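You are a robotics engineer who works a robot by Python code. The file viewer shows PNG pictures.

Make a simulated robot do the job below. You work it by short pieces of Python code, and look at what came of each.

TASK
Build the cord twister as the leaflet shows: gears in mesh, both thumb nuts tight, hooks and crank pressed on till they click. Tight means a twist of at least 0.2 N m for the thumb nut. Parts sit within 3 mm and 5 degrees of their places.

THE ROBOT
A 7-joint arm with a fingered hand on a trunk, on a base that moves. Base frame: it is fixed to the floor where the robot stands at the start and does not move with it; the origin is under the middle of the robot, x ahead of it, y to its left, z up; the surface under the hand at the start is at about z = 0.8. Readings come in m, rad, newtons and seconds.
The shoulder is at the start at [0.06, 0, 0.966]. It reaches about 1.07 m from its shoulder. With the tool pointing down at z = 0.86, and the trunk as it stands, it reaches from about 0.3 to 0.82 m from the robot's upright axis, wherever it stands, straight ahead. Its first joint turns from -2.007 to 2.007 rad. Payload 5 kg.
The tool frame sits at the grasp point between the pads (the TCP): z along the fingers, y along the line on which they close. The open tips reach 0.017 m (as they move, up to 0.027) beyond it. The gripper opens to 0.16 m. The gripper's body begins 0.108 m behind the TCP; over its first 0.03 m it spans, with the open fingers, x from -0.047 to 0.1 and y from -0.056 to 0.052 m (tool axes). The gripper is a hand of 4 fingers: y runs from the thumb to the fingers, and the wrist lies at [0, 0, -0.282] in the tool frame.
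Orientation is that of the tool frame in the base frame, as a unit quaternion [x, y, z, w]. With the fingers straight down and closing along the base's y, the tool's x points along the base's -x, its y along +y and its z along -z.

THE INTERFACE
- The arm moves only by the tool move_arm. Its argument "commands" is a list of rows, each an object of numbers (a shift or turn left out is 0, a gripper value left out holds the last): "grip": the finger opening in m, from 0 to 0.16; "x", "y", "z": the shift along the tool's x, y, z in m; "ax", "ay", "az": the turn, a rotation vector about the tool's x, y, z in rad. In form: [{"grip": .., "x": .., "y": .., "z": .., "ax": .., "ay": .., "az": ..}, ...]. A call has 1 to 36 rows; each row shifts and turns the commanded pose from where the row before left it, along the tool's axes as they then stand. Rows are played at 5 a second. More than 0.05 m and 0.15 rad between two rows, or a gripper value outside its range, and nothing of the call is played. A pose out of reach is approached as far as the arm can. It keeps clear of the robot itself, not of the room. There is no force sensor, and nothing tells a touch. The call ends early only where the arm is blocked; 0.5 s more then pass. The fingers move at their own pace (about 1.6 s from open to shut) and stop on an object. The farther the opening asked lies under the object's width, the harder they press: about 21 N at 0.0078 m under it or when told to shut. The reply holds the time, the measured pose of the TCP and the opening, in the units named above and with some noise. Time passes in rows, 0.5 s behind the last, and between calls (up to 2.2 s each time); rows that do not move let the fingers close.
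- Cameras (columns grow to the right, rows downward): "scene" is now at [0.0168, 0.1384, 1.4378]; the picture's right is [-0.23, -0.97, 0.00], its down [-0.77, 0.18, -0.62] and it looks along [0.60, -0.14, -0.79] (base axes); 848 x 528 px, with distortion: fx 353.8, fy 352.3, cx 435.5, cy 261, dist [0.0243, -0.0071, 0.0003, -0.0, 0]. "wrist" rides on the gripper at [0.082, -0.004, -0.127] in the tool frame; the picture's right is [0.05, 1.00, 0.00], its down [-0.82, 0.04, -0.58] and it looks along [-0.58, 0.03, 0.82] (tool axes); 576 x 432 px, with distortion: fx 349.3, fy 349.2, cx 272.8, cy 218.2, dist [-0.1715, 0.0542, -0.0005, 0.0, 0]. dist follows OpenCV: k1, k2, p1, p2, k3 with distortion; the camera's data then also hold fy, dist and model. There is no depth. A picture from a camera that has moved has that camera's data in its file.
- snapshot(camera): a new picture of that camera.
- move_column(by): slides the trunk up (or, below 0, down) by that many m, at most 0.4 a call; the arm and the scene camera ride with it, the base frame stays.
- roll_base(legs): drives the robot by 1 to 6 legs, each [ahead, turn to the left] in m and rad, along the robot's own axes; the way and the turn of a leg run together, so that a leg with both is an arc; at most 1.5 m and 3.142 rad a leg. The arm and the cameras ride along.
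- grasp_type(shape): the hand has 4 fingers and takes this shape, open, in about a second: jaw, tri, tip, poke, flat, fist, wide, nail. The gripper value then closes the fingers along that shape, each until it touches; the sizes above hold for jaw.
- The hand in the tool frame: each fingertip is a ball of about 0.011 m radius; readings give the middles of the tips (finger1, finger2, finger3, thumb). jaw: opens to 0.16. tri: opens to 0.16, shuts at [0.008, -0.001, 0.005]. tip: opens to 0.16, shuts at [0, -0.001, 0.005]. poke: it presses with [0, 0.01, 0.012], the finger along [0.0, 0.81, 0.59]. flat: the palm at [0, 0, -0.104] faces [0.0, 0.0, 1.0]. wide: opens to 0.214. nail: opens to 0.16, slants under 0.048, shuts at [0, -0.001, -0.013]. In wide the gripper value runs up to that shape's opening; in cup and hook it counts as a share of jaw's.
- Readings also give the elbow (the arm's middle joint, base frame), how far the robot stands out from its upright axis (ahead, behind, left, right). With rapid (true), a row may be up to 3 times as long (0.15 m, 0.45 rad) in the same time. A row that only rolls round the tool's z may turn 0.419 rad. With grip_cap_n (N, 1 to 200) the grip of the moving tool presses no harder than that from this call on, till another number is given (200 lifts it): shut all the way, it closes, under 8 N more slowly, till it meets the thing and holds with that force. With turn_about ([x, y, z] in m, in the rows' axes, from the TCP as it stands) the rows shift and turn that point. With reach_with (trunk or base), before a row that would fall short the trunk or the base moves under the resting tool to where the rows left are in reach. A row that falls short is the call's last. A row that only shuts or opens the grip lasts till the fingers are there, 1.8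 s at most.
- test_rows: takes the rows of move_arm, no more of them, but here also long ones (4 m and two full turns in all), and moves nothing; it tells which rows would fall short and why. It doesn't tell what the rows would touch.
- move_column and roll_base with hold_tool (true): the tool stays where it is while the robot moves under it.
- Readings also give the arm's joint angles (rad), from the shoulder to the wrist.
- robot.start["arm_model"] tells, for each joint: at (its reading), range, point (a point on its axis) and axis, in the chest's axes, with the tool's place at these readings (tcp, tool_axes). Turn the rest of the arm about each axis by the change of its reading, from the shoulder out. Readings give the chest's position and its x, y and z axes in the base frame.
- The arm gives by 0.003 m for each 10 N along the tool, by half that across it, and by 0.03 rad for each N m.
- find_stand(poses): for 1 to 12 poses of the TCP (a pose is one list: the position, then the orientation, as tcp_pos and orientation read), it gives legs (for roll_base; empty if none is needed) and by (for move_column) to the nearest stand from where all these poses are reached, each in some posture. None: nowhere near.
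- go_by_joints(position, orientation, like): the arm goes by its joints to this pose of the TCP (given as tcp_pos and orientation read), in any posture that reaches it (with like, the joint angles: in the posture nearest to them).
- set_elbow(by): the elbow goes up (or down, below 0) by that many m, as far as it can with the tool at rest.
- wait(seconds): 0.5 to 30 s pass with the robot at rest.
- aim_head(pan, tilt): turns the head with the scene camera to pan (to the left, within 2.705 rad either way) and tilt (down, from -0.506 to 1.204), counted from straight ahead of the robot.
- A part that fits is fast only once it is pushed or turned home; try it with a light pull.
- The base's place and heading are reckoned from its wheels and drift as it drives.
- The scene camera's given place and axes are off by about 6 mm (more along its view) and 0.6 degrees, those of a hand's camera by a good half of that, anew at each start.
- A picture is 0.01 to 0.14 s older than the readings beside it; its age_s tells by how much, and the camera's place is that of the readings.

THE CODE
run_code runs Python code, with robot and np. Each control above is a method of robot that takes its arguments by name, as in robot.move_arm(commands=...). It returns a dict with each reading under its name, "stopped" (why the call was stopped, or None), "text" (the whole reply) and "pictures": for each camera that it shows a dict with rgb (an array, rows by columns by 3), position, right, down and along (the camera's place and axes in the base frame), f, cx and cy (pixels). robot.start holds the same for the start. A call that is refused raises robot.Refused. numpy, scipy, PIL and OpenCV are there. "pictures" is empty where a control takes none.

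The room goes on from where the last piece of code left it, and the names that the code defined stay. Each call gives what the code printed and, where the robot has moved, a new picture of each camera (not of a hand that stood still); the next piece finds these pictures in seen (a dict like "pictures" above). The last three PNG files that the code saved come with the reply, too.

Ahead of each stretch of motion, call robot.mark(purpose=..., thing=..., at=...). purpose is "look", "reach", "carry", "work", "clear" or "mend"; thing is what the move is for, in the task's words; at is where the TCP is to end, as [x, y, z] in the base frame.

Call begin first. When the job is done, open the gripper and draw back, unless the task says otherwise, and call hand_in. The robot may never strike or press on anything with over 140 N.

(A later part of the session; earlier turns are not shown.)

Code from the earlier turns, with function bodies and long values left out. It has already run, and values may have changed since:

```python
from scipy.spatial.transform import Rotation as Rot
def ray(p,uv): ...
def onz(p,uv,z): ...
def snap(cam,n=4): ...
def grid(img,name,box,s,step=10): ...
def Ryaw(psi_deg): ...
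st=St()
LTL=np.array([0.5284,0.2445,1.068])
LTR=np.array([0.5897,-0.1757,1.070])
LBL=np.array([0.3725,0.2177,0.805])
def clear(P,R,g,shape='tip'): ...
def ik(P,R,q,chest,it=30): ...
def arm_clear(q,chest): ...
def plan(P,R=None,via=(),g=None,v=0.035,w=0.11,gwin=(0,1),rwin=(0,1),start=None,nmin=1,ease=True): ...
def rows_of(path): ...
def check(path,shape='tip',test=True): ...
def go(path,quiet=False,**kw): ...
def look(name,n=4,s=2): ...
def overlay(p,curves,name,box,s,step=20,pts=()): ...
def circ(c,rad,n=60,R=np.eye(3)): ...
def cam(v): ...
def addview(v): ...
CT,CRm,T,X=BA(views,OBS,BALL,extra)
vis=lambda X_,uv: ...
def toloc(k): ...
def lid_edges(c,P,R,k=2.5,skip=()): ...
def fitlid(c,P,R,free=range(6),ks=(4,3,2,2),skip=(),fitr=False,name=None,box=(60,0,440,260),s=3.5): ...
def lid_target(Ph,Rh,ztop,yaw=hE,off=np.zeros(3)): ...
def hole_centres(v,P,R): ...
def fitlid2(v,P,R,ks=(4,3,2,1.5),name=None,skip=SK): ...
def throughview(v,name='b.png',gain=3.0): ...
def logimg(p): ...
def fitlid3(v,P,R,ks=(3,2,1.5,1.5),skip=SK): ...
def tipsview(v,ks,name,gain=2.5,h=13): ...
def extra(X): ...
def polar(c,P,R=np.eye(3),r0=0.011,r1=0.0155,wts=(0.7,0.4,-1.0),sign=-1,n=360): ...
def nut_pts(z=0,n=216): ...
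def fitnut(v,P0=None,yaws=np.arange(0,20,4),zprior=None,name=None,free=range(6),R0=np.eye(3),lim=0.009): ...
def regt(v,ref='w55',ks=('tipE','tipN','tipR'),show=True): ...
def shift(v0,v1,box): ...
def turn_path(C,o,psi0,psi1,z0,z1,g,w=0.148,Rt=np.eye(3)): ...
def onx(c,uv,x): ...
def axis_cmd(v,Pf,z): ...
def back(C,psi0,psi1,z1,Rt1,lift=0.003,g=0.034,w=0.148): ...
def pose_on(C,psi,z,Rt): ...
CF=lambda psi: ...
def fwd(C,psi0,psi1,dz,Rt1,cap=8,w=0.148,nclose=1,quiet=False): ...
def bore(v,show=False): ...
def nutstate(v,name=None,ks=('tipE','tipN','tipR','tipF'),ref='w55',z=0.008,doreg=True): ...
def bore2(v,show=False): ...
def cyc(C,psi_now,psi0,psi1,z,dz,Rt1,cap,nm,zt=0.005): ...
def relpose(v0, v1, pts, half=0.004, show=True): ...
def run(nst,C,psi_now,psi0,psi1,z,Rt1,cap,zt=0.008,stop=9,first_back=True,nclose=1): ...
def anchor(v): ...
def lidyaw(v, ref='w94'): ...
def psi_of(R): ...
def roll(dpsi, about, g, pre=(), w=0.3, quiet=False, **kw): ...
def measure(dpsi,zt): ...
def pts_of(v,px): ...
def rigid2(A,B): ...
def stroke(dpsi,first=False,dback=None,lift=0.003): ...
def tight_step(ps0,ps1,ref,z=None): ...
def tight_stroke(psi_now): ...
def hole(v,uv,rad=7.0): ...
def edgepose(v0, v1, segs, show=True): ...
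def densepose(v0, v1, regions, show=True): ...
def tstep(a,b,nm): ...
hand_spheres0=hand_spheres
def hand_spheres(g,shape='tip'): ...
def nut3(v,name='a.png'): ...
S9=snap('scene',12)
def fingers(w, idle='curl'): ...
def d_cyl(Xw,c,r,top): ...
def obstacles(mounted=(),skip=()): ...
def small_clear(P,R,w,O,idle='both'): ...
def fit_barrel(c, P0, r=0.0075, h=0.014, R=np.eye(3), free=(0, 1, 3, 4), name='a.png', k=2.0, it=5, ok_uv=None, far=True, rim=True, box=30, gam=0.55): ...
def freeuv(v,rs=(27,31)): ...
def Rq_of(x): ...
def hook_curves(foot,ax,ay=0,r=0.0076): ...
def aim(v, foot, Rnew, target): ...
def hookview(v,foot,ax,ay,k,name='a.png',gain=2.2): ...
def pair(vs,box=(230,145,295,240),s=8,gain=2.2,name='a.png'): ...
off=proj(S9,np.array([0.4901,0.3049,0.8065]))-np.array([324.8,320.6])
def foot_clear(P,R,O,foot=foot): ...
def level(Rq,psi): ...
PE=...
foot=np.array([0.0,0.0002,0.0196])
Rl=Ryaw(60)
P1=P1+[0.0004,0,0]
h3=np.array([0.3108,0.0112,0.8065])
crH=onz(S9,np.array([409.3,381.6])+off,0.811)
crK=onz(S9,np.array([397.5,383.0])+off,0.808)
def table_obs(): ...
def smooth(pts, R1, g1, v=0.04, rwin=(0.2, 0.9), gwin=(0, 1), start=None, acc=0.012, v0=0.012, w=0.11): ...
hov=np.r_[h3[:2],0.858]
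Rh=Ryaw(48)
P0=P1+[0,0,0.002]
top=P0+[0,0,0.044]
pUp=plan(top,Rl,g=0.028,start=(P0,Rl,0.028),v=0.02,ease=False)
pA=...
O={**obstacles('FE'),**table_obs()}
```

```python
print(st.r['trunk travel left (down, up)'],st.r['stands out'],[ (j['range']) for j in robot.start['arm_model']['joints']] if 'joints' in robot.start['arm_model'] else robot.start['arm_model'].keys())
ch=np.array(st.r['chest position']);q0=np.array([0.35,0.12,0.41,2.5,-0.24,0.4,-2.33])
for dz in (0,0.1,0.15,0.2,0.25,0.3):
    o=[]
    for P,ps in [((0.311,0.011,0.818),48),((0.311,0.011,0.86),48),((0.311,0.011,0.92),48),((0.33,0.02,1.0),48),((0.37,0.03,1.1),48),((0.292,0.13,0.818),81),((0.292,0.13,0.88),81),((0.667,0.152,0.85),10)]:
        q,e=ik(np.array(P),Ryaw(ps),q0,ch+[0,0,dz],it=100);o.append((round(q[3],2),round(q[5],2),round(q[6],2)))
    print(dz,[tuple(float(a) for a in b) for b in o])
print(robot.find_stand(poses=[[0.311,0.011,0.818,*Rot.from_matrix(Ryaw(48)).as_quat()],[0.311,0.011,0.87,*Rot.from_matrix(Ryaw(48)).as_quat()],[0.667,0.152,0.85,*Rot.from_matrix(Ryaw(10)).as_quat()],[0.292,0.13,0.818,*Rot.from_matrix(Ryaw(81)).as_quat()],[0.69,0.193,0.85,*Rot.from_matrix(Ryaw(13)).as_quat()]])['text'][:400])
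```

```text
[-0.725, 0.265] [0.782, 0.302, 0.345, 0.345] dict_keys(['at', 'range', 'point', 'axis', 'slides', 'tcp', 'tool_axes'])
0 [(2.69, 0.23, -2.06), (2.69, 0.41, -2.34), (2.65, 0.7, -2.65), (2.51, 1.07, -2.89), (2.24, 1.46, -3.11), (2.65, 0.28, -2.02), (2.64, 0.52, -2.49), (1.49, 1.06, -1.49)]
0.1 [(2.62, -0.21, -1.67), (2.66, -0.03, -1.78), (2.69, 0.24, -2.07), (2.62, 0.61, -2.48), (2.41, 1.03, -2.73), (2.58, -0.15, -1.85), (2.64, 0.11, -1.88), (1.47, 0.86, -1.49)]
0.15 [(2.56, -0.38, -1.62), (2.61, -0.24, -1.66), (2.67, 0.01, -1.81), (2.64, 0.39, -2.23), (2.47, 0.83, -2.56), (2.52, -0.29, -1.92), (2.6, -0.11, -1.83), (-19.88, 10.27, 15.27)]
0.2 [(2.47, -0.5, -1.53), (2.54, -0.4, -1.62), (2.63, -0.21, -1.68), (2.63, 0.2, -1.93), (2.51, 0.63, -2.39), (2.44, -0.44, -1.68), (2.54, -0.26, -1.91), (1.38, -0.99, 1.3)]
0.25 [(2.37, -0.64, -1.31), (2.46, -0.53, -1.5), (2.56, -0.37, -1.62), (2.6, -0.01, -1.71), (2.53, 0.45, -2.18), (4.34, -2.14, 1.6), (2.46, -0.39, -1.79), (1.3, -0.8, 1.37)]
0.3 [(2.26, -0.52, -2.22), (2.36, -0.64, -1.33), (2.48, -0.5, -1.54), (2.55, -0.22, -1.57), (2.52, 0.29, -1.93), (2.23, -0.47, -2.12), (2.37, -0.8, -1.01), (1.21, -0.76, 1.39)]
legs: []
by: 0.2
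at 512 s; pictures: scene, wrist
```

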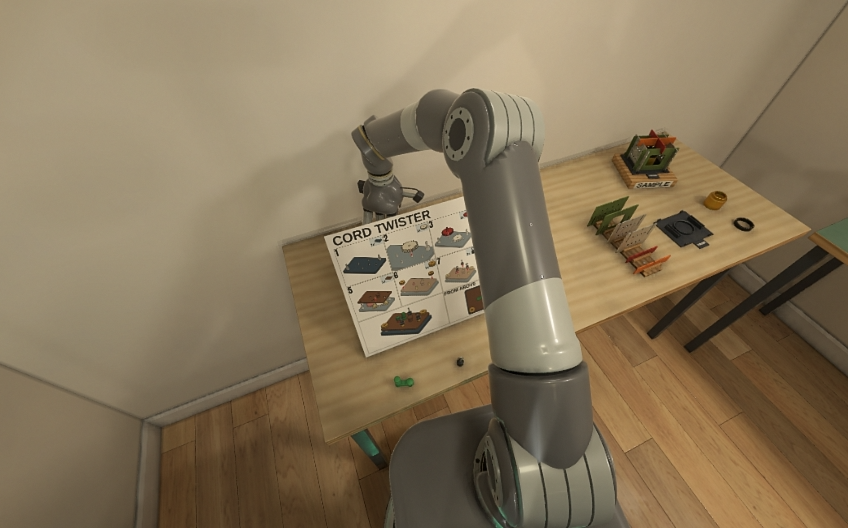

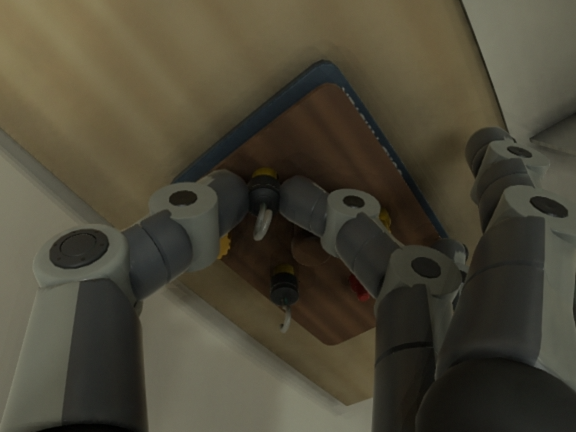

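```python
print(robot.start['arm_model']['range'])
top=P0+[0,0,0.055];pUp=plan(top,Rl,g=0.028,start=(P0,Rl,0.028),v=0.02,ease=False)
O=obstacles('FE');print([round(small_clear(top-[dx,0,0],Rl,0.028,O,'both')[0]*1e3) for dx in (0,0.02,0.04,0.06)],clear(top-[0.06,0,0],Rl,0.03))
robot.mark(purpose='clear',thing='hook',at=[float(x) for x in top])
go([(P0,Rl,0.0),(P0,Rl,0.028)],grip_cap_n=200)
assert st.r['opening']>0.024
go(pUp);look('w189',8,2);addview('w189')
robot.mark(purpose='reach',thing='hook',at=[float(h3[0]),float(h3[1]),0.818])
r0=st.r;r=robot.roll_base(legs=[[-0.06,0]]);print(r['text'][:900]);st.r=r
```

```text
[[-1.95477, 1.95477], [-0.31416, 2.70526], [-2.56563, 2.56563], [0.03491, 2.56563], [-2.86234, 2.86234], [-2.86234, 2.86234], [-3.00197, 3.00197]]
[18, 12, 12, 24] (np.float64(0.03607150176402023), np.float64(0.12689716809862622))
t 513.0 cmd [0.7075 0.1062 0.8518] err mm [ 2.7 -1.   1.8] rot err [ 0.001  -0.0017  0.0028] open 0.0277 q [0.119, 0.909, 0.454, 1.351, -0.742, 1.145, -2.508] chest [-0.0, -0.0013, 1.1156]
t 514.1 cmd [0.7075 0.1062 0.9068] err mm [ 2.6 -1.3  3. ] rot err [ 0.0003 -0.0045  0.0028] open 0.0277 q [0.127, 0.833, 0.469, 1.339, -0.738, 1.246, -2.564] chest [0.0002, -0.0014, 1.1156]
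t: 515.1
tcp_pos: [0.6503, 0.1053, 0.9067]
orientation: [-0.501, 0.865, 0.0, 0.001]
opening: 0.0277
shape: tip
fingertips: [[0.0291, 0.1232, -0.0139], [-0.0003, 0.0252, 0.0071], [-0.0297, 0.1254, -0.0139], [0.0001, -0.0261, 0.0038]]
joint angles: [0.126, 0.834, 0.468, 1.337, -0.738, 1.248, -2.564]
elbow: [0.3091, -0.0197, 1.3492]
trunk travel left (down, up): [-0.725, 0.265]
robot x, y, heading: [-0.06, -0.0005, 0.0]
stands out: [0.787, 0.302, 0.345, 0.345]
chest position: [-0.0584, 0.0005, 1.1154]
chest axes: [[1.0, -0.0007, -0.001], [0.0007, 1.0, -0.0001], [0.001, 0.0001, 1.0]]
head pan, tilt: [-0.232, 0.906]
at 515 s; pictures: scene, wrist, w189.png
```

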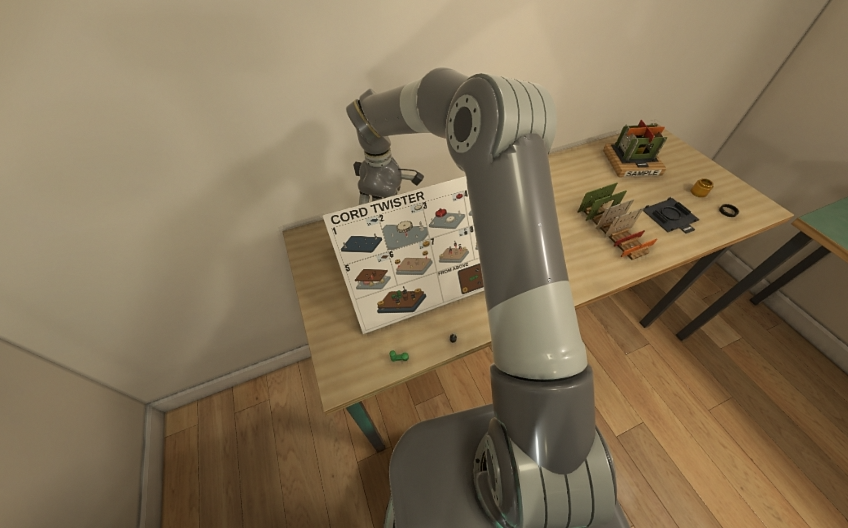

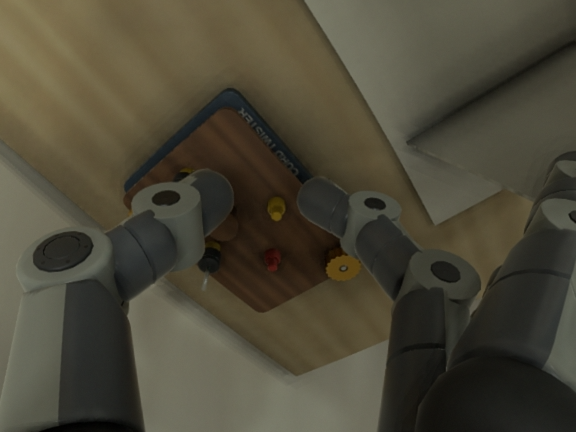

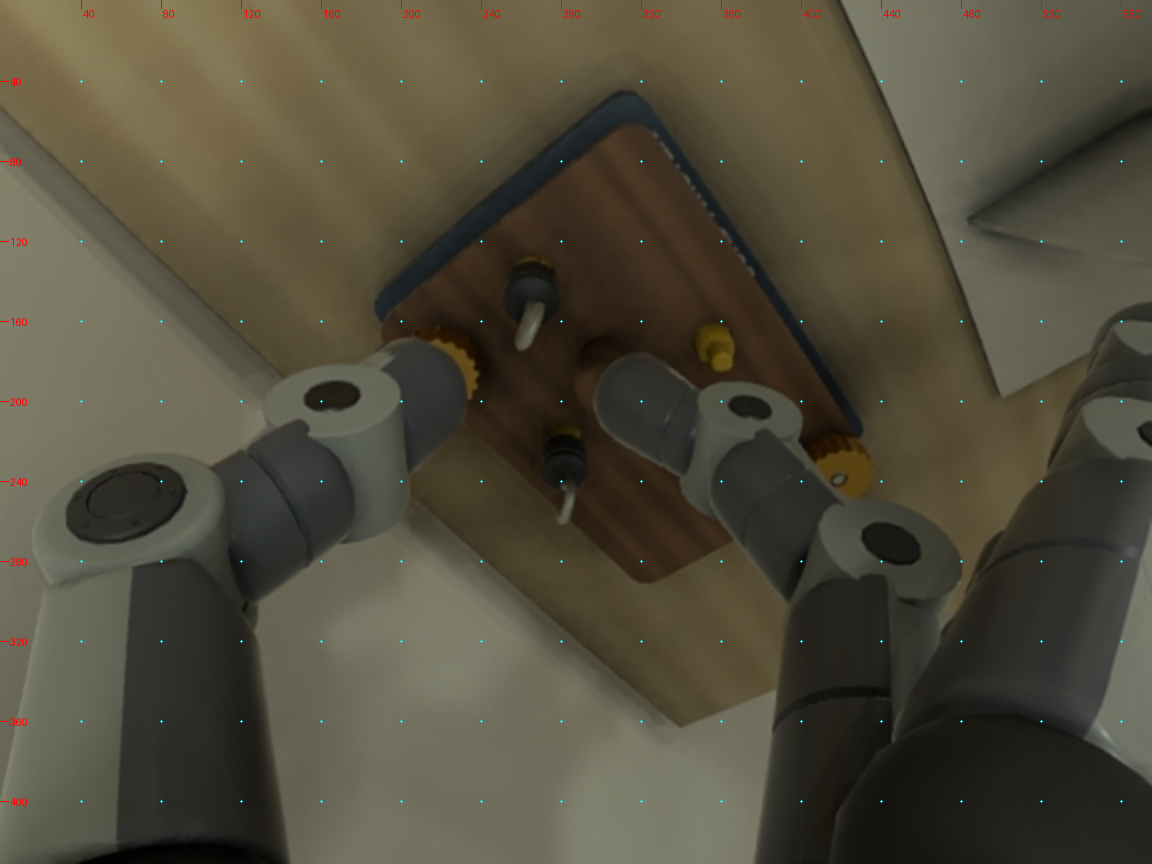

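```python
st.P=np.array(st.r['tcp_pos']);look('w190',8,0);addview('w190');anchor('w190');tipsview('w190',['tipN','tipR','studN'],'b.png',gain=1.8)
hov=np.r_[h3[:2],0.858];Rh=Ryaw(48)
pA=smooth([(0.665,0.20,0.915),(0.645,0.31,0.915),(0.55,0.365,0.912),(0.40,0.34,0.908),(0.315,0.20,0.90),(0.308,0.05,0.883),hov],Rh,0.034,v=0.045,rwin=(0.1,0.9),v0=0.015)
O={**obstacles('FE'),**table_obs()}
print([int(clear(p,r_,g)[0]*1e3) for p,r_,g in pA],[round(small_clear(p,r_,0.028,O,'both')[0]*1e3) for p,r_,g in pA])
check(pA+plan(np.r_[h3[:2],0.818],Rh,start=pA[-1]),'tip',True)
```

```text
re-anchored by [0.04 0.27 0.16] rot [ 0.0017 -0.0024  0.002 ]
tipN [277.5 215.6]
tipR [273.7 267.4]
studN [344.9 267.4]
[41, 48, 57, 63, 65, 55, 34, 23, 33, 57, 78, 80, 65, 50, 50, 64, 74, 81, 83, 81, 75, 71] [18, 25, 29, 46, 66, 79, 92, 100, 98, 87, 76, 57, 43, 41, 49, 56, 42, 34, 43, 39, 44, 41]
rows 24 min clear leaf,wall,arm,-ikerr [ 0.0235  0.0844  0.1026 -0.    ] q end [ 0.29  0.36  0.34  2.53 -0.5   0.34 -2.07] q7 range [-2.55 -1.7 ]
every row is in reach
fingertips at the last pose, as now bent (base frame): [[0.198, 0.071, 0.832], [0.291, 0.028, 0.812], [0.238, 0.116, 0.832], [0.329, -0.007, 0.815]]
at 515 s; pictures: scene, wrist, b.png
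```

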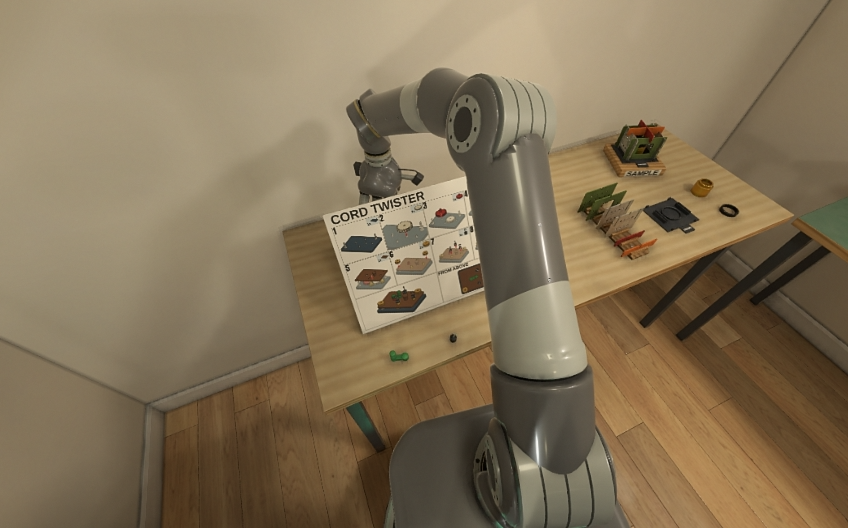

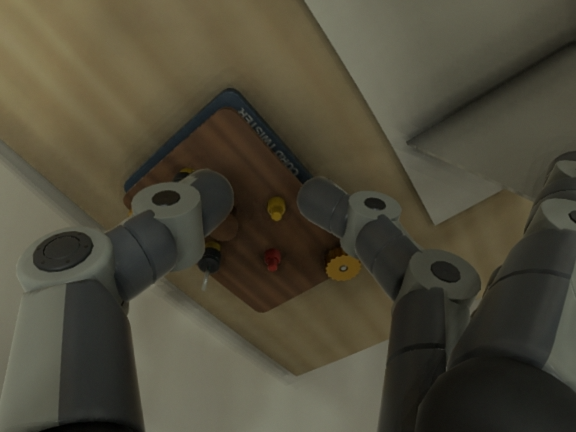

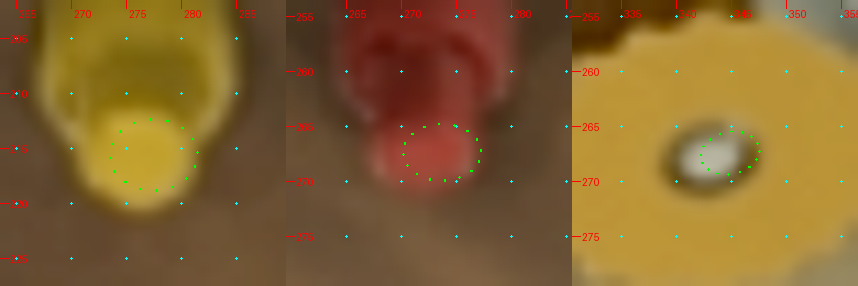

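```python
pA=smooth([(0.672,0.20,0.915),(0.655,0.32,0.915),(0.555,0.375,0.912),(0.40,0.345,0.908),(0.315,0.20,0.90),(0.308,0.05,0.883),hov],Rh,0.034,v=0.045,rwin=(0.1,0.9),v0=0.015)
assert min(clear(p,r_,g)[0] for p,r_,g in pA)>0.028
go(pA);look('w191',8,2);addview('w191')
xh=fit_barrel(cam('w191'),[h3[0],h3[1],0.7993],0.0078,0.012,k=5,free=(0,1))
```

```text
t 520.0 cmd [0.3108 0.0112 0.858 ] err mm [-0.9 -0.6  0.1] rot err [0.0018 0.0008 0.0028] open 0.0321 q [0.374, 0.229, 0.424, 2.527, -0.351, 0.48, -2.283] chest [-0.06, 0.0003, 1.1154]
foot mm [309.6   15.24 799.3 ] r 7.8 h 12.0 tilt deg [0. 0.] n [11, 0, 10] rms 0.43
at 522 s; pictures: scene, wrist, w191.png, a.png
```

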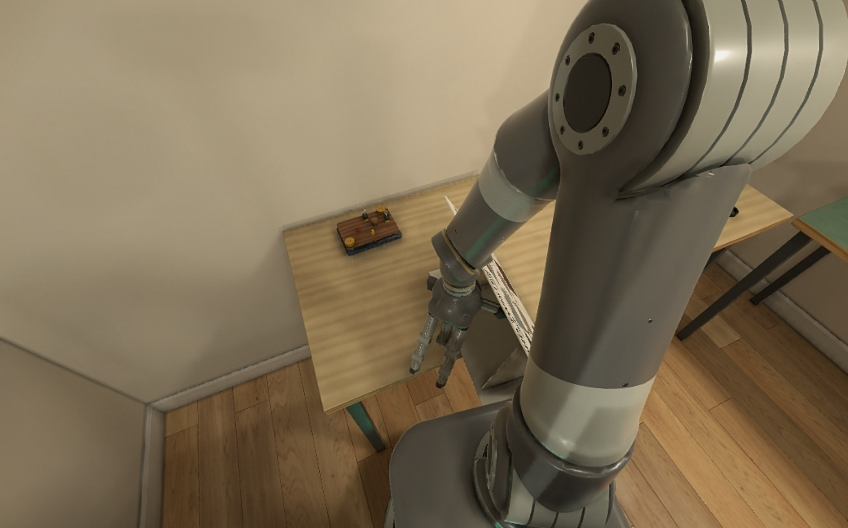

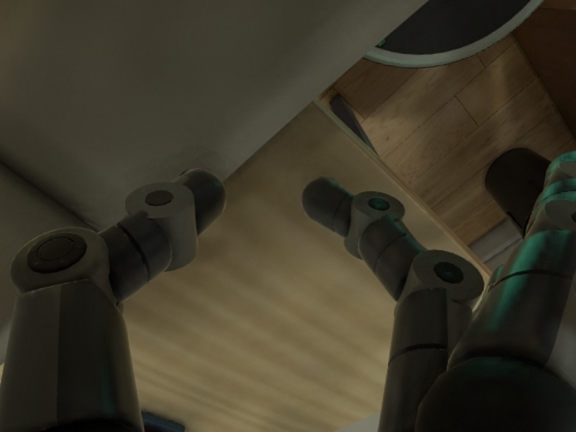

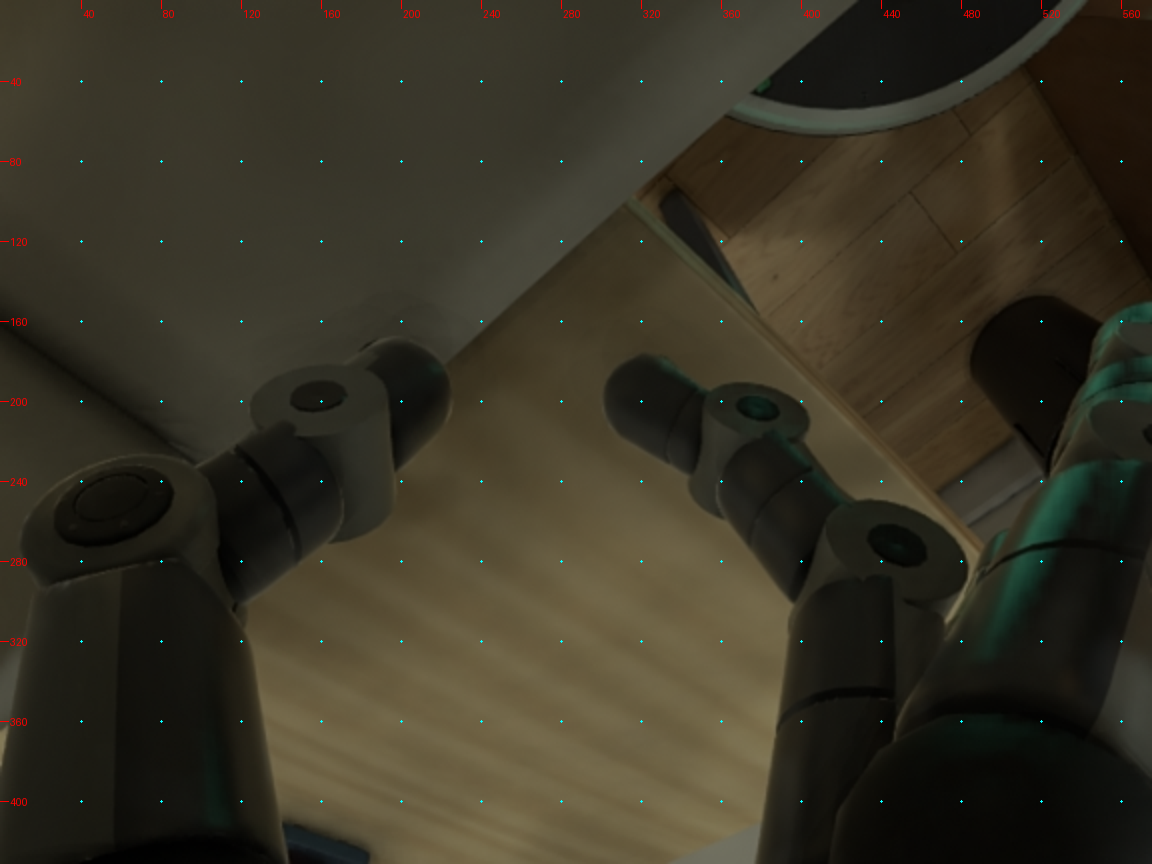

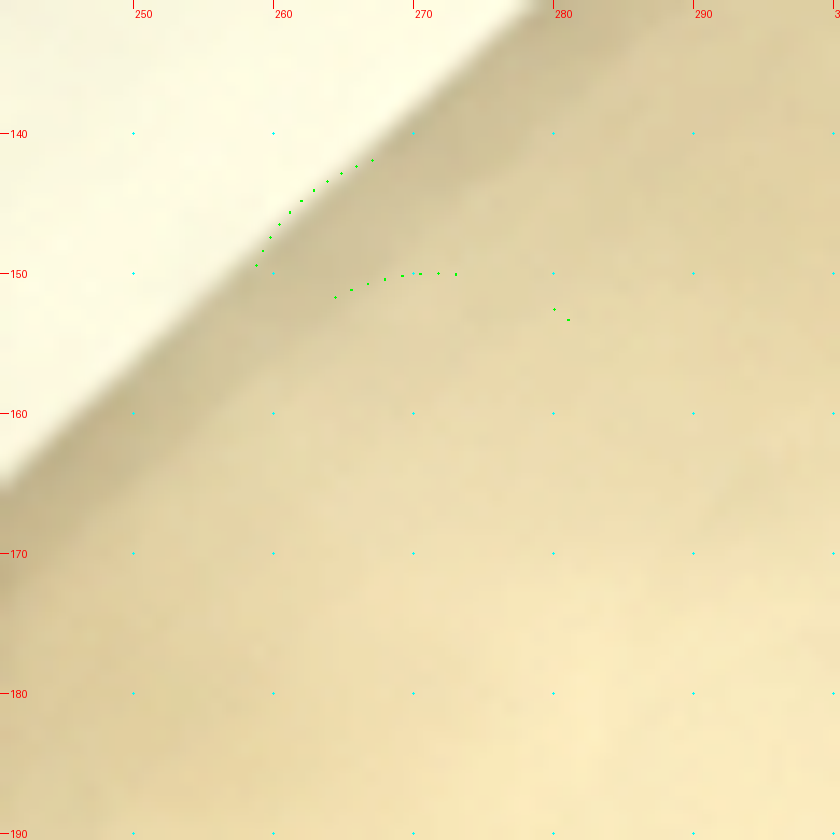

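```python
S10=snap('scene',8);grid(S10['rgb'],'a.png',(300,170,620,470),4,20)
w=snap('wrist',8);q=(np.clip(w['rgb']/255*2.0,0,1)**0.7*255).astype(np.uint8);grid(q,'b.png',(0,0,576,432),2,40)
grid(q,'c.png',(330,0,576,110),5,20)
print(st.r['text'])
```

```text
t: 520.0
tcp_pos: [0.3099, 0.0106, 0.8581]
orientation: [-0.408, 0.913, 0.001, 0.0]
opening: 0.0321
shape: tip
fingertips: [[0.0304, 0.123, -0.0153], [0.0007, 0.0271, 0.0065], [-0.0297, 0.1254, -0.0139], [-0.0003, -0.0295, 0.004]]
joint angles: [0.374, 0.229, 0.424, 2.527, -0.351, 0.48, -2.283]
elbow: [0.1227, -0.0284, 1.485]
joints allow a turn about the tool's z of: [6.283, -1.396]
trunk travel left (down, up): [-0.725, 0.265]
robot x, y, heading: [-0.06, -0.0005, 0.0]
stands out: [0.442, 0.302, 0.345, 0.345]
chest position: [-0.06, 0.0003, 1.1154]
chest axes: [[1.0, -0.0007, 0.0001], [0.0007, 1.0, -0.0001], [-0.0001, 0.0001, 1.0]]
head pan, tilt: [-0.232, 0.906]
at 522 s; pictures: a.png, b.png, c.png
```

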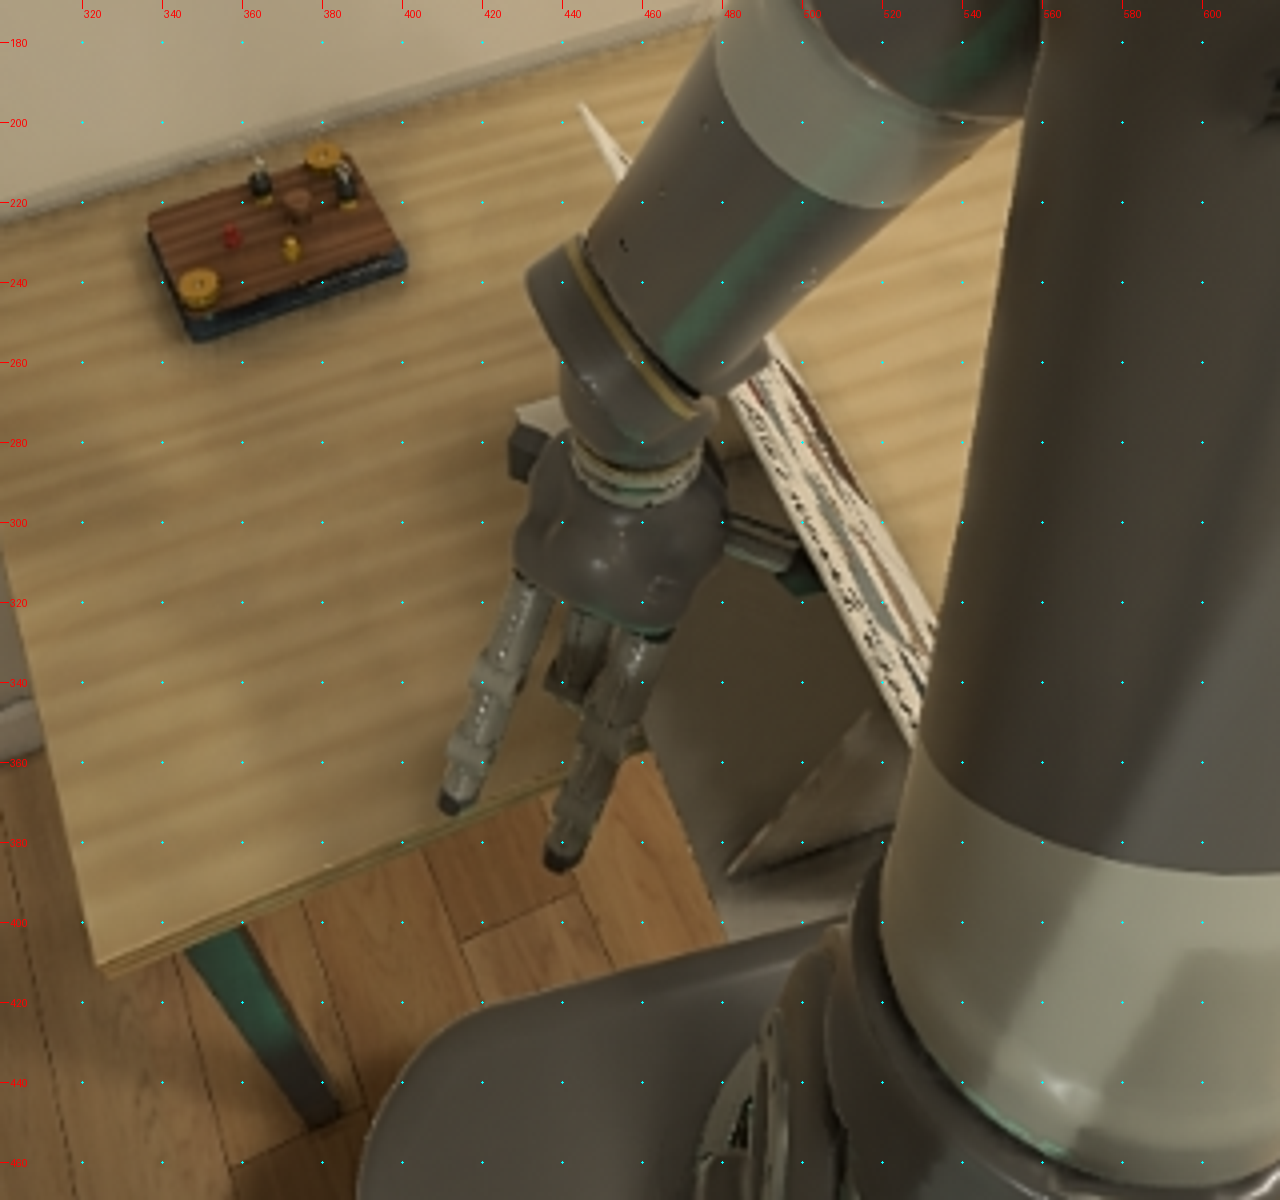

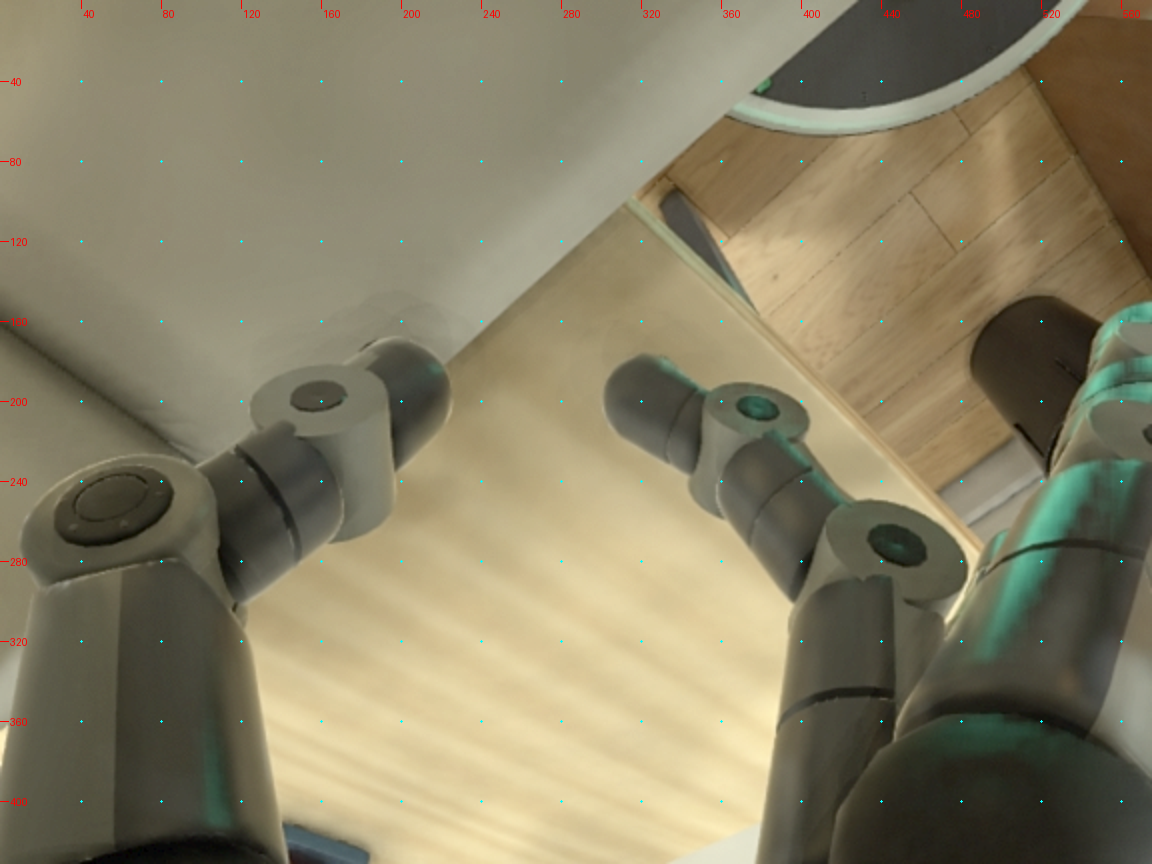

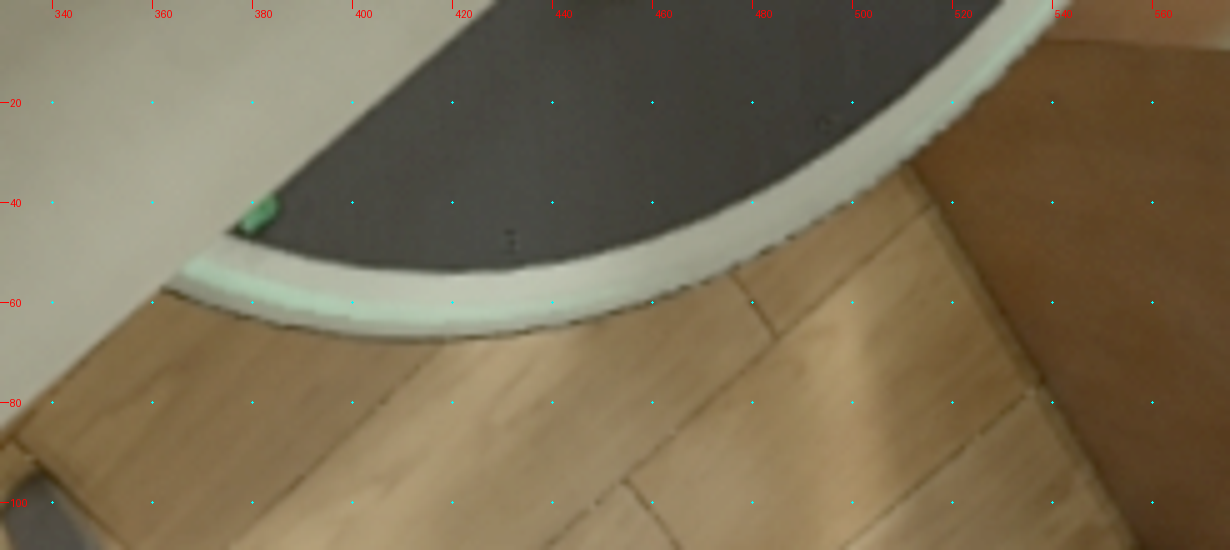

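```python
print(LTL,LTR,LBL)
zt=0.7993
print('w163 foot rear-left',onz(cam('w163'),np.array([144.5,222.]),zt+0.002),'foot left edge',onz(cam('w163'),np.array([124.,5.]),zt+0.002))
print('w190 foot rear-left',onz(cam('w190'),np.array([435.,224.]),zt+0.002),'rear edge',onz(cam('w190'),np.array([306.,0.]),zt+0.002),'gusset tip',onz(cam('w190'),np.array([408.,145.]),zt+0.003))
print('w189 foot rear-left',onz(cam('w189'),np.array([499.5,197.5]),zt+0.002),'gusset tip',onz(cam('w189'),np.array([483.,109.]),zt+0.003))
print('w179 front-left',onz(cam('w179'),np.array([99.,93.]),zt+0.004))
print('now: rear edge',onz(cam('w191'),np.array([[225.,180.],[313,100],[425,0]]),zt+0.002),'right gusset tip',onz(cam('w191'),np.array([97.,227.]),zt+0.003))
print('table front edge',onz(cam('w191'),np.array([[316.,101.],[400,182],[488,277]]),zt))
print('scene: gusset L tip',onz(S10,np.array([481.,388.]),zt+0.003),'rear edge',onz(S10,np.array([[462.,357.],[482,405],[428.5,272]]),zt+0.002),'top right',onz(S10,np.array([445.,195.]),1.069),'top edge',onz(S10,np.array([528.,356.]),1.069))
print('scene: table corner',onz(S10,np.array([324.,410.]),zt),onz(S10,np.array([440.,362.]),zt))
P,R=T['w191'];Sx=hand_spheres(0.03)[[0,1,2,3,4,5,-1]]
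Rs=np.c_[S10['right'],S10['down'],S10['along']]
overlay(S10,[circ(P+R@s[:3],s[3],40,Rs) for s in Sx],'a.png',(400,220,540,400),7,20)
```

```text
[0.5284 0.2445 1.068 ] [ 0.5897 -0.1757  1.07  ] [0.3725 0.2177 0.805 ]
w163 foot rear-left [0.5636 0.2489 0.8013] foot left edge [0.4342 0.229  0.8013]
w190 foot rear-left [0.5642 0.2474 0.8013] rear edge [0.5954 0.0484 0.8013] gusset tip [0.5675 0.1655 0.8023]
w189 foot rear-left [0.5641 0.247  0.8013] gusset tip [0.5671 0.1624 0.8023]
w179 front-left [0.3744 0.2202 0.8033]
now: rear edge [[ 0.3412  0.0102  0.8013]
 [ 0.2725  0.0039  0.8013]
 [ 0.2011 -0.0034  0.8013]] right gusset tip [ 0.4331 -0.0199  0.8023]
table front edge [[0.2718 0.006  0.7993]
 [0.2595 0.0788 0.7993]
 [0.2405 0.2029 0.7993]]
scene: gusset L tip [ 0.1867 -0.0188  0.8023] rear edge [[ 0.2652  0.0018  0.8013]
 [ 0.1524 -0.0099  0.8013]
 [ 0.523   0.0236  0.8013]] top right [ 0.5259 -0.0182  1.069 ] top edge [ 0.1385 -0.0505  1.069 ]
scene: table corner [0.221  0.3181 0.7993] [0.2661 0.0542 0.7993]
at 522 s; pictures: a.png
```

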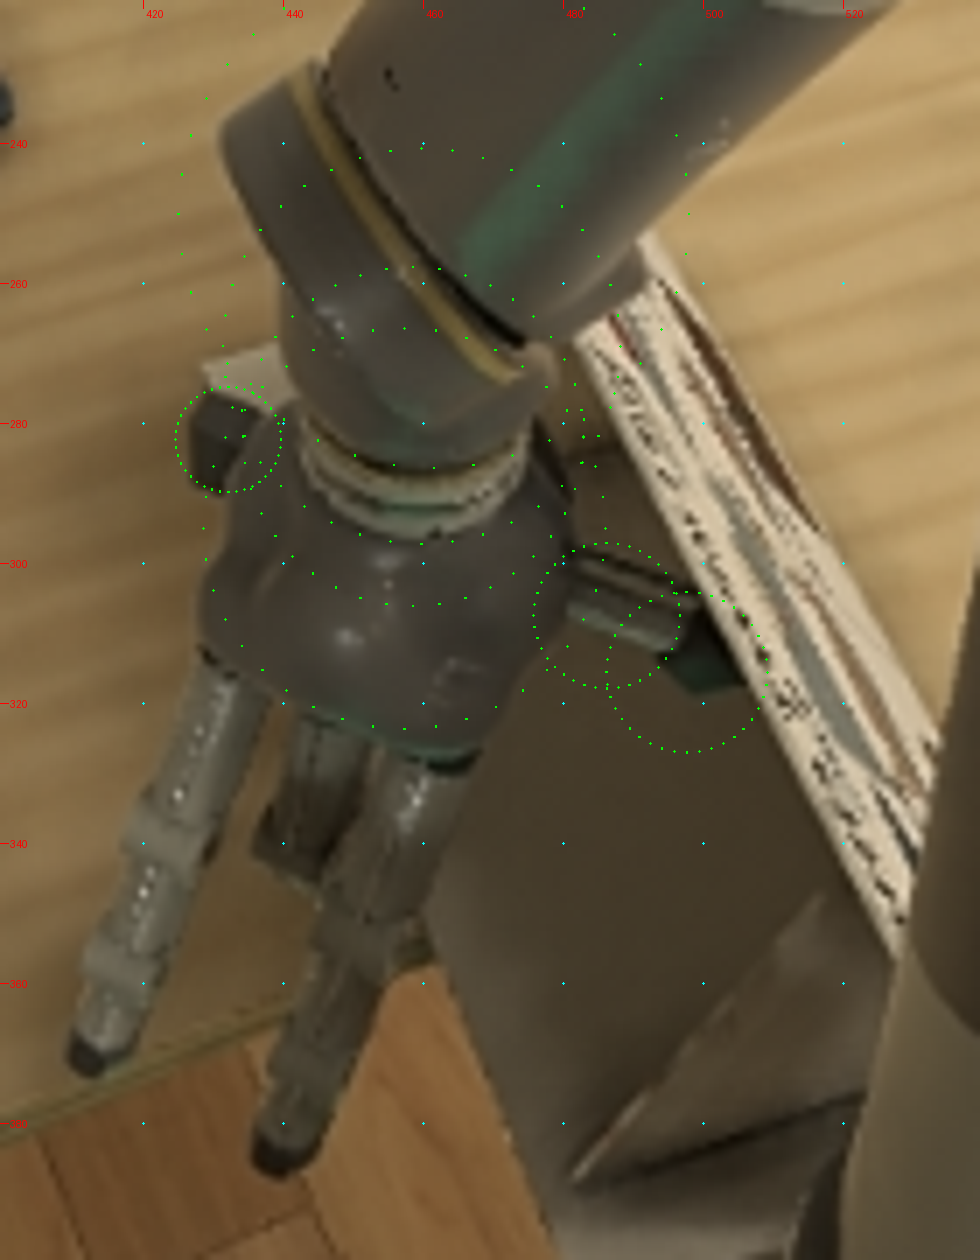

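```python
def onplane(c,uv,p0,n):
    d=ray(c,uv)[0];o=np.array(c['position']);return o+d*((np.array(p0)-o)@n)/(d@n)
def Lframe(o,hd):   # origin: the foot's rear-left corner; u: rear direction, w: to the left
    h=np.radians(hd);return np.array([o[0],o[1],zt]),np.array([[np.cos(h),-np.sin(h),0],[np.sin(h),np.cos(h),0],[0,0,1]])
O0,R0L=Lframe((0.564,0.2475),8.3)
toL=lambda p,O=O0,R=R0L:(np.array(p)-O)@R
print('top-left',toL(LTL),'top-right',toL(LTR),'bottom-left',toL(LBL),'gusset tip',toL([0.567,0.164,0.802]))
for v,uv in [('w190',(545.,200.)),('w190',(480.,172.)),('w189',(576.,133.))]:
    print(v,toL(onplane(cam(v),np.array(uv),[0.567,0.164,0.802],R0L[:,1])))
O1,R1L=Lframe((0.100,-0.0132),95.5)
print('now',toL(onplane(S10,np.array([517.,347.]),[0.1867,-0.0188,0.802],R1L[:,1]),O1,R1L),toL([0.1867,-0.0188,0.802],O1,R1L),toL([0.523,0.0236,0.8],O1,R1L),toL([0.5259,-0.0182,1.069],O1,R1L),toL([0.4331,-0.0199,0.802],O1,R1L))
# where were the fingers at the start of the last move, in the stand's frame?
S=fingers(0.028,'open');Pw,Rw=T['w190'];Xw=toL(S[:,:3]@Rw.T+Pw);i=np.argsort(Xw[:,0])[:6];print(np.round(np.c_[Xw[i],S[i,3]],3))
for z in (0.1,0.2,0.3,0.4): print(z,onz(cam('w191'),np.array([381.,42.]),z))
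def rimfit(v,uvs,z):
    Pp=onz(cam(v),np.array(uvs,float),z)[:,:2];A=np.c_[2*Pp,np.ones(len(Pp))];s=np.linalg.lstsq(A,(Pp**2).sum(1),rcond=None)[0];return np.round(s[:2],3),round(float(np.sqrt(s[2]+s[:2]@s[:2])),3)
for z in (0.1,0.2,0.25,0.3,0.35,0.4): print(z,rimfit('w191',[(376,46.5),(395,52),(420,54),(450,50.5),(480,40),(510,21),(530,0)],z),rimfit('w102',[(308,0),(320,32),(350,71),(390,99),(440,109),(490,102),(540,80),(575,53)],z))
```

```text
top-left [-0.0357  0.0022  0.2687] top-right [-0.0357 -0.4225  0.2707] bottom-left [-0.1938 -0.0018  0.0057] gusset tip [-0.0091 -0.0831  0.0027]
w190 [-0.043  -0.0831  0.1097]
w190 [-0.0304 -0.0831  0.0698]
w189 [-0.0287 -0.0831  0.0703]
now [-0.0667 -0.0858  0.1773] [-0.0139 -0.0858  0.0027] [-0.0039 -0.4246  0.0007] [-0.0458 -0.4235  0.2697] [-0.0386 -0.3309  0.0027]
[[-0.058 -0.094  0.112  0.003]
 [-0.054 -0.098  0.145  0.012]
 [-0.054 -0.098  0.145  0.012]
 [-0.053 -0.098  0.139  0.012]
 [-0.052 -0.099  0.133  0.011]
 [-0.052 -0.099  0.127  0.011]]
0.1 [0.1238 0.1974 0.1   ]
0.2 [0.1388 0.1694 0.2   ]
0.3 [0.1537 0.1413 0.3   ]
0.4 [0.1686 0.1132 0.4   ]
0.1 (array([-0.13 ,  0.018]), 0.323) (array([-0.114,  0.01 ]), 0.384)
0.2 (array([-0.086,  0.011]), 0.287) (array([-0.066, -0.011]), 0.339)
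0.25 (array([-0.064,  0.007]), 0.268) (array([-0.042, -0.021]), 0.316)
0.3 (array([-0.042,  0.003]), 0.25) (array([-0.017, -0.032]), 0.293)
0.35 (array([-0.021, -0.001]), 0.232) (array([ 0.007, -0.042]), 0.27)
0.4 (array([ 0.001, -0.005]), 0.213) (array([ 0.031, -0.053]), 0.248)
at 522 s; pictures: none, as the robot has not moved
```

```python
def d_tri(Xp,A,B,C):
    A,B,C=map(np.array,(A,B,C));n=np.cross(B-A,C-A);n/=np.linalg.norm(n);h=(Xp-A)@n;Q=Xp-h[:,None]*n
    ins=np.ones(len(Xp),bool);ds=[]
    for a,b in ((A,B),(B,C),(C,A)):
        ins&=np.cross(b-a,Q-a)@n>=0;t=np.clip((Xp-a)@(b-a)/((b-a)@(b-a)),0,1);ds.append(np.linalg.norm(Xp-a-t[:,None]*(b-a),axis=1))
    return np.where(ins,np.abs(h),np.min(ds,0))
LW=0.425
def stand_tris():
    a,b,c,d=(-0.194,0,0.003),(-0.194,-LW,0.003),(-0.036,-LW,0.271),(-0.036,0,0.271);e,f=(0,0,0.003),(0,-LW,0.003)
    Tt=[(a,b,c),(a,c,d),(a,b,f),(a,f,e)]
    for w in (-0.084,-LW+0.084): Tt.append(((-0.009,w,0.003),(-0.19,w,0.003),(-0.075,w,0.205)))
    return Tt
LP=[O1,R1L]
def d_leaf(Xp):
    Y=(np.atleast_2d(Xp)-LP[0])@LP[1];return np.min([d_tri(Y,*t) for t in stand_tris()],0)-0.002
def hand_all(g,idle='both'): return np.vstack([fingers(g,idle),hand_spheres0(g)[:6],[(-0.056,0,-0.15,0.017),(0.09,-0.004,-0.135,0.024)]])
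def leaf_clear(P,R,g,idle='both'):
    S=hand_all(g,idle);return (d_leaf(S[:,:3]@R.T+P)-S[:,3]).min()
def dense(path,start=None,n=4):
    P0,R0,g0=start if start else (st.P,st.R,st.g);out=[]
    for P,R,g in path:
        rv=Rot.from_matrix(R0.T@R).as_rotvec()
        out+=[(P0+(P-P0)*i/n,R0@Rot.from_rotvec(rv*i/n).as_matrix(),g0+(g-g0)*i/n) for i in range(1,n+1)];P0,R0,g0=P,R,g
    return out
print('now',leaf_clear(st.P,st.R,0.032,'open'))
sl=np.array([0.158,0,0.268]);sl/=np.linalg.norm(sl)
def board_grasp(O,RL,depth,w=-LW/2):
    z=-(RL@sl);x=RL[:,1];y=np.cross(z,x);return O+RL@(np.array([-0.036,w,0.270])-depth*sl),np.c_[x,y,z]
Pg,Rg=board_grasp(O1,R1L,-0.045);print(Pg,np.round(Rg,2))
pA=smooth([st.P+[0,0.045,0.006],(0.315,0.125,0.92),(0.325,0.135,1.04),(0.32,0.07,1.125),Pg],Rg,0.034,v=0.03,rwin=(0.3,0.92),v0=0.006,acc=0.007)
print([int(leaf_clear(p,r_,g,'open')*1e3) for p,r_,g in pA])
def joints_along(path):
    q=st.r['joint angles'];ch=np.array(st.r['chest position']);out=[]
    for p,r_,g in path: q,e=ik(p,r_,q,ch);out.append(np.r_[q,arm_clear(q,ch)])
    return np.array(out)
print(np.round(joints_along(pA)[::3],2));print(robot.test_rows(commands=rows_of(pA))['text'][:500])
```

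```text
now -0.008182565554665983
[ 0.3128 -0.0059  1.1081] [[-1.   -0.08  0.05]
 [-0.1   0.86 -0.51]
 [ 0.   -0.51 -0.86]]
[-3, 6, 20, 35, 47, 55, 64, 79, 99, 105, 102, 103, 105, 94, 84, 76, 64, 52, 42, 37, 34]
[[ 0.35  0.23  0.42  2.52 -0.36  0.48 -2.26  0.03]
 [ 0.24  0.21  0.47  2.5  -0.35  0.53 -2.12  0.07]
 [ 0.17  0.11  0.56  2.42 -0.29  0.73 -2.12  0.13]
 [ 0.09 -0.02  0.6   2.31 -0.42  1.02 -1.9   0.14]
 [ 0.08 -0.1   0.64  2.19 -0.64  1.34 -1.69  0.15]
 [ 0.12 -0.17  0.64  2.14 -0.82  1.59 -1.61  0.15]
 [ 0.18 -0.22  0.57  2.23 -0.85  1.52 -1.58  0.15]]
every row is in reach
fingertips at the last pose, as now bent (base frame): [[0.27, 0.104, 1.059], [0.309, 0.013, 1.089], [0.33, 0.11, 1.058], [0.314, -0.034, 1.12]]
at 522 s; pictures: scene, wrist
```

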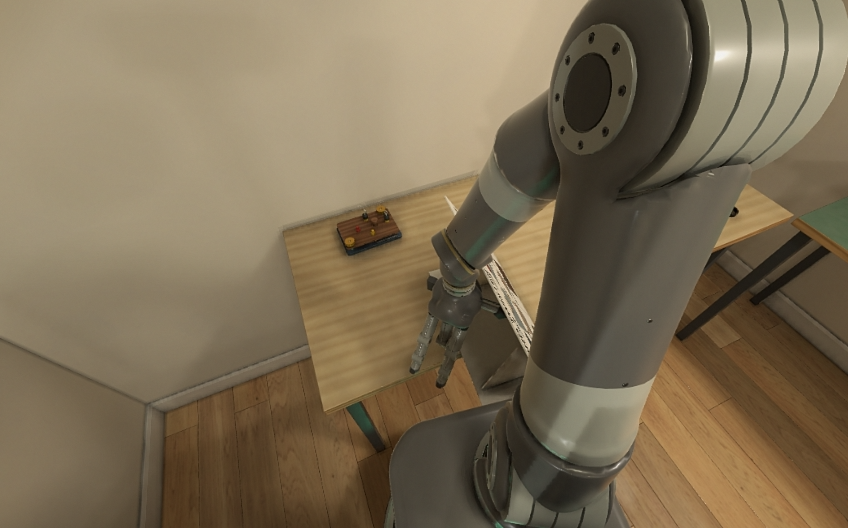

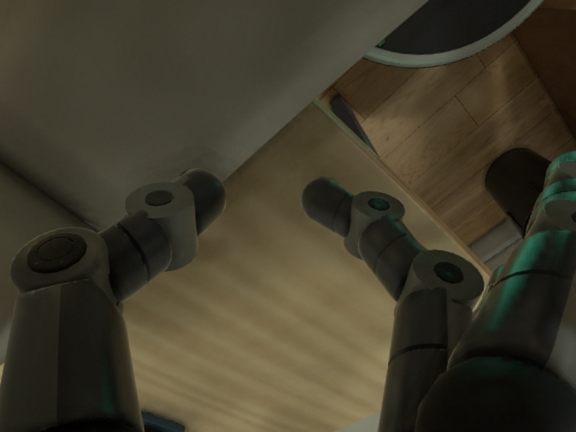

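```python
robot.mark(purpose='mend',thing='leaflet',at=[float(x) for x in Pg])
go(pA[:6]);look('w192',4,2);addview('w192');S11=snap('scene',8);grid(S11['rgb'],'a.png',(380,170,620,430),4,20)
```

```text
t 523.8 cmd [0.313  0.1086 0.8984] err mm [-2.2 -1.4  0.3] rot err [-0.001  -0.0026  0.0046] open 0.0321 q [0.185, 0.148, 0.538, 2.461, -0.312, 0.644, -2.107] chest [-0.0598, -0.0, 1.1154]
at 524 s; pictures: scene, wrist, w192.png, a.png
```

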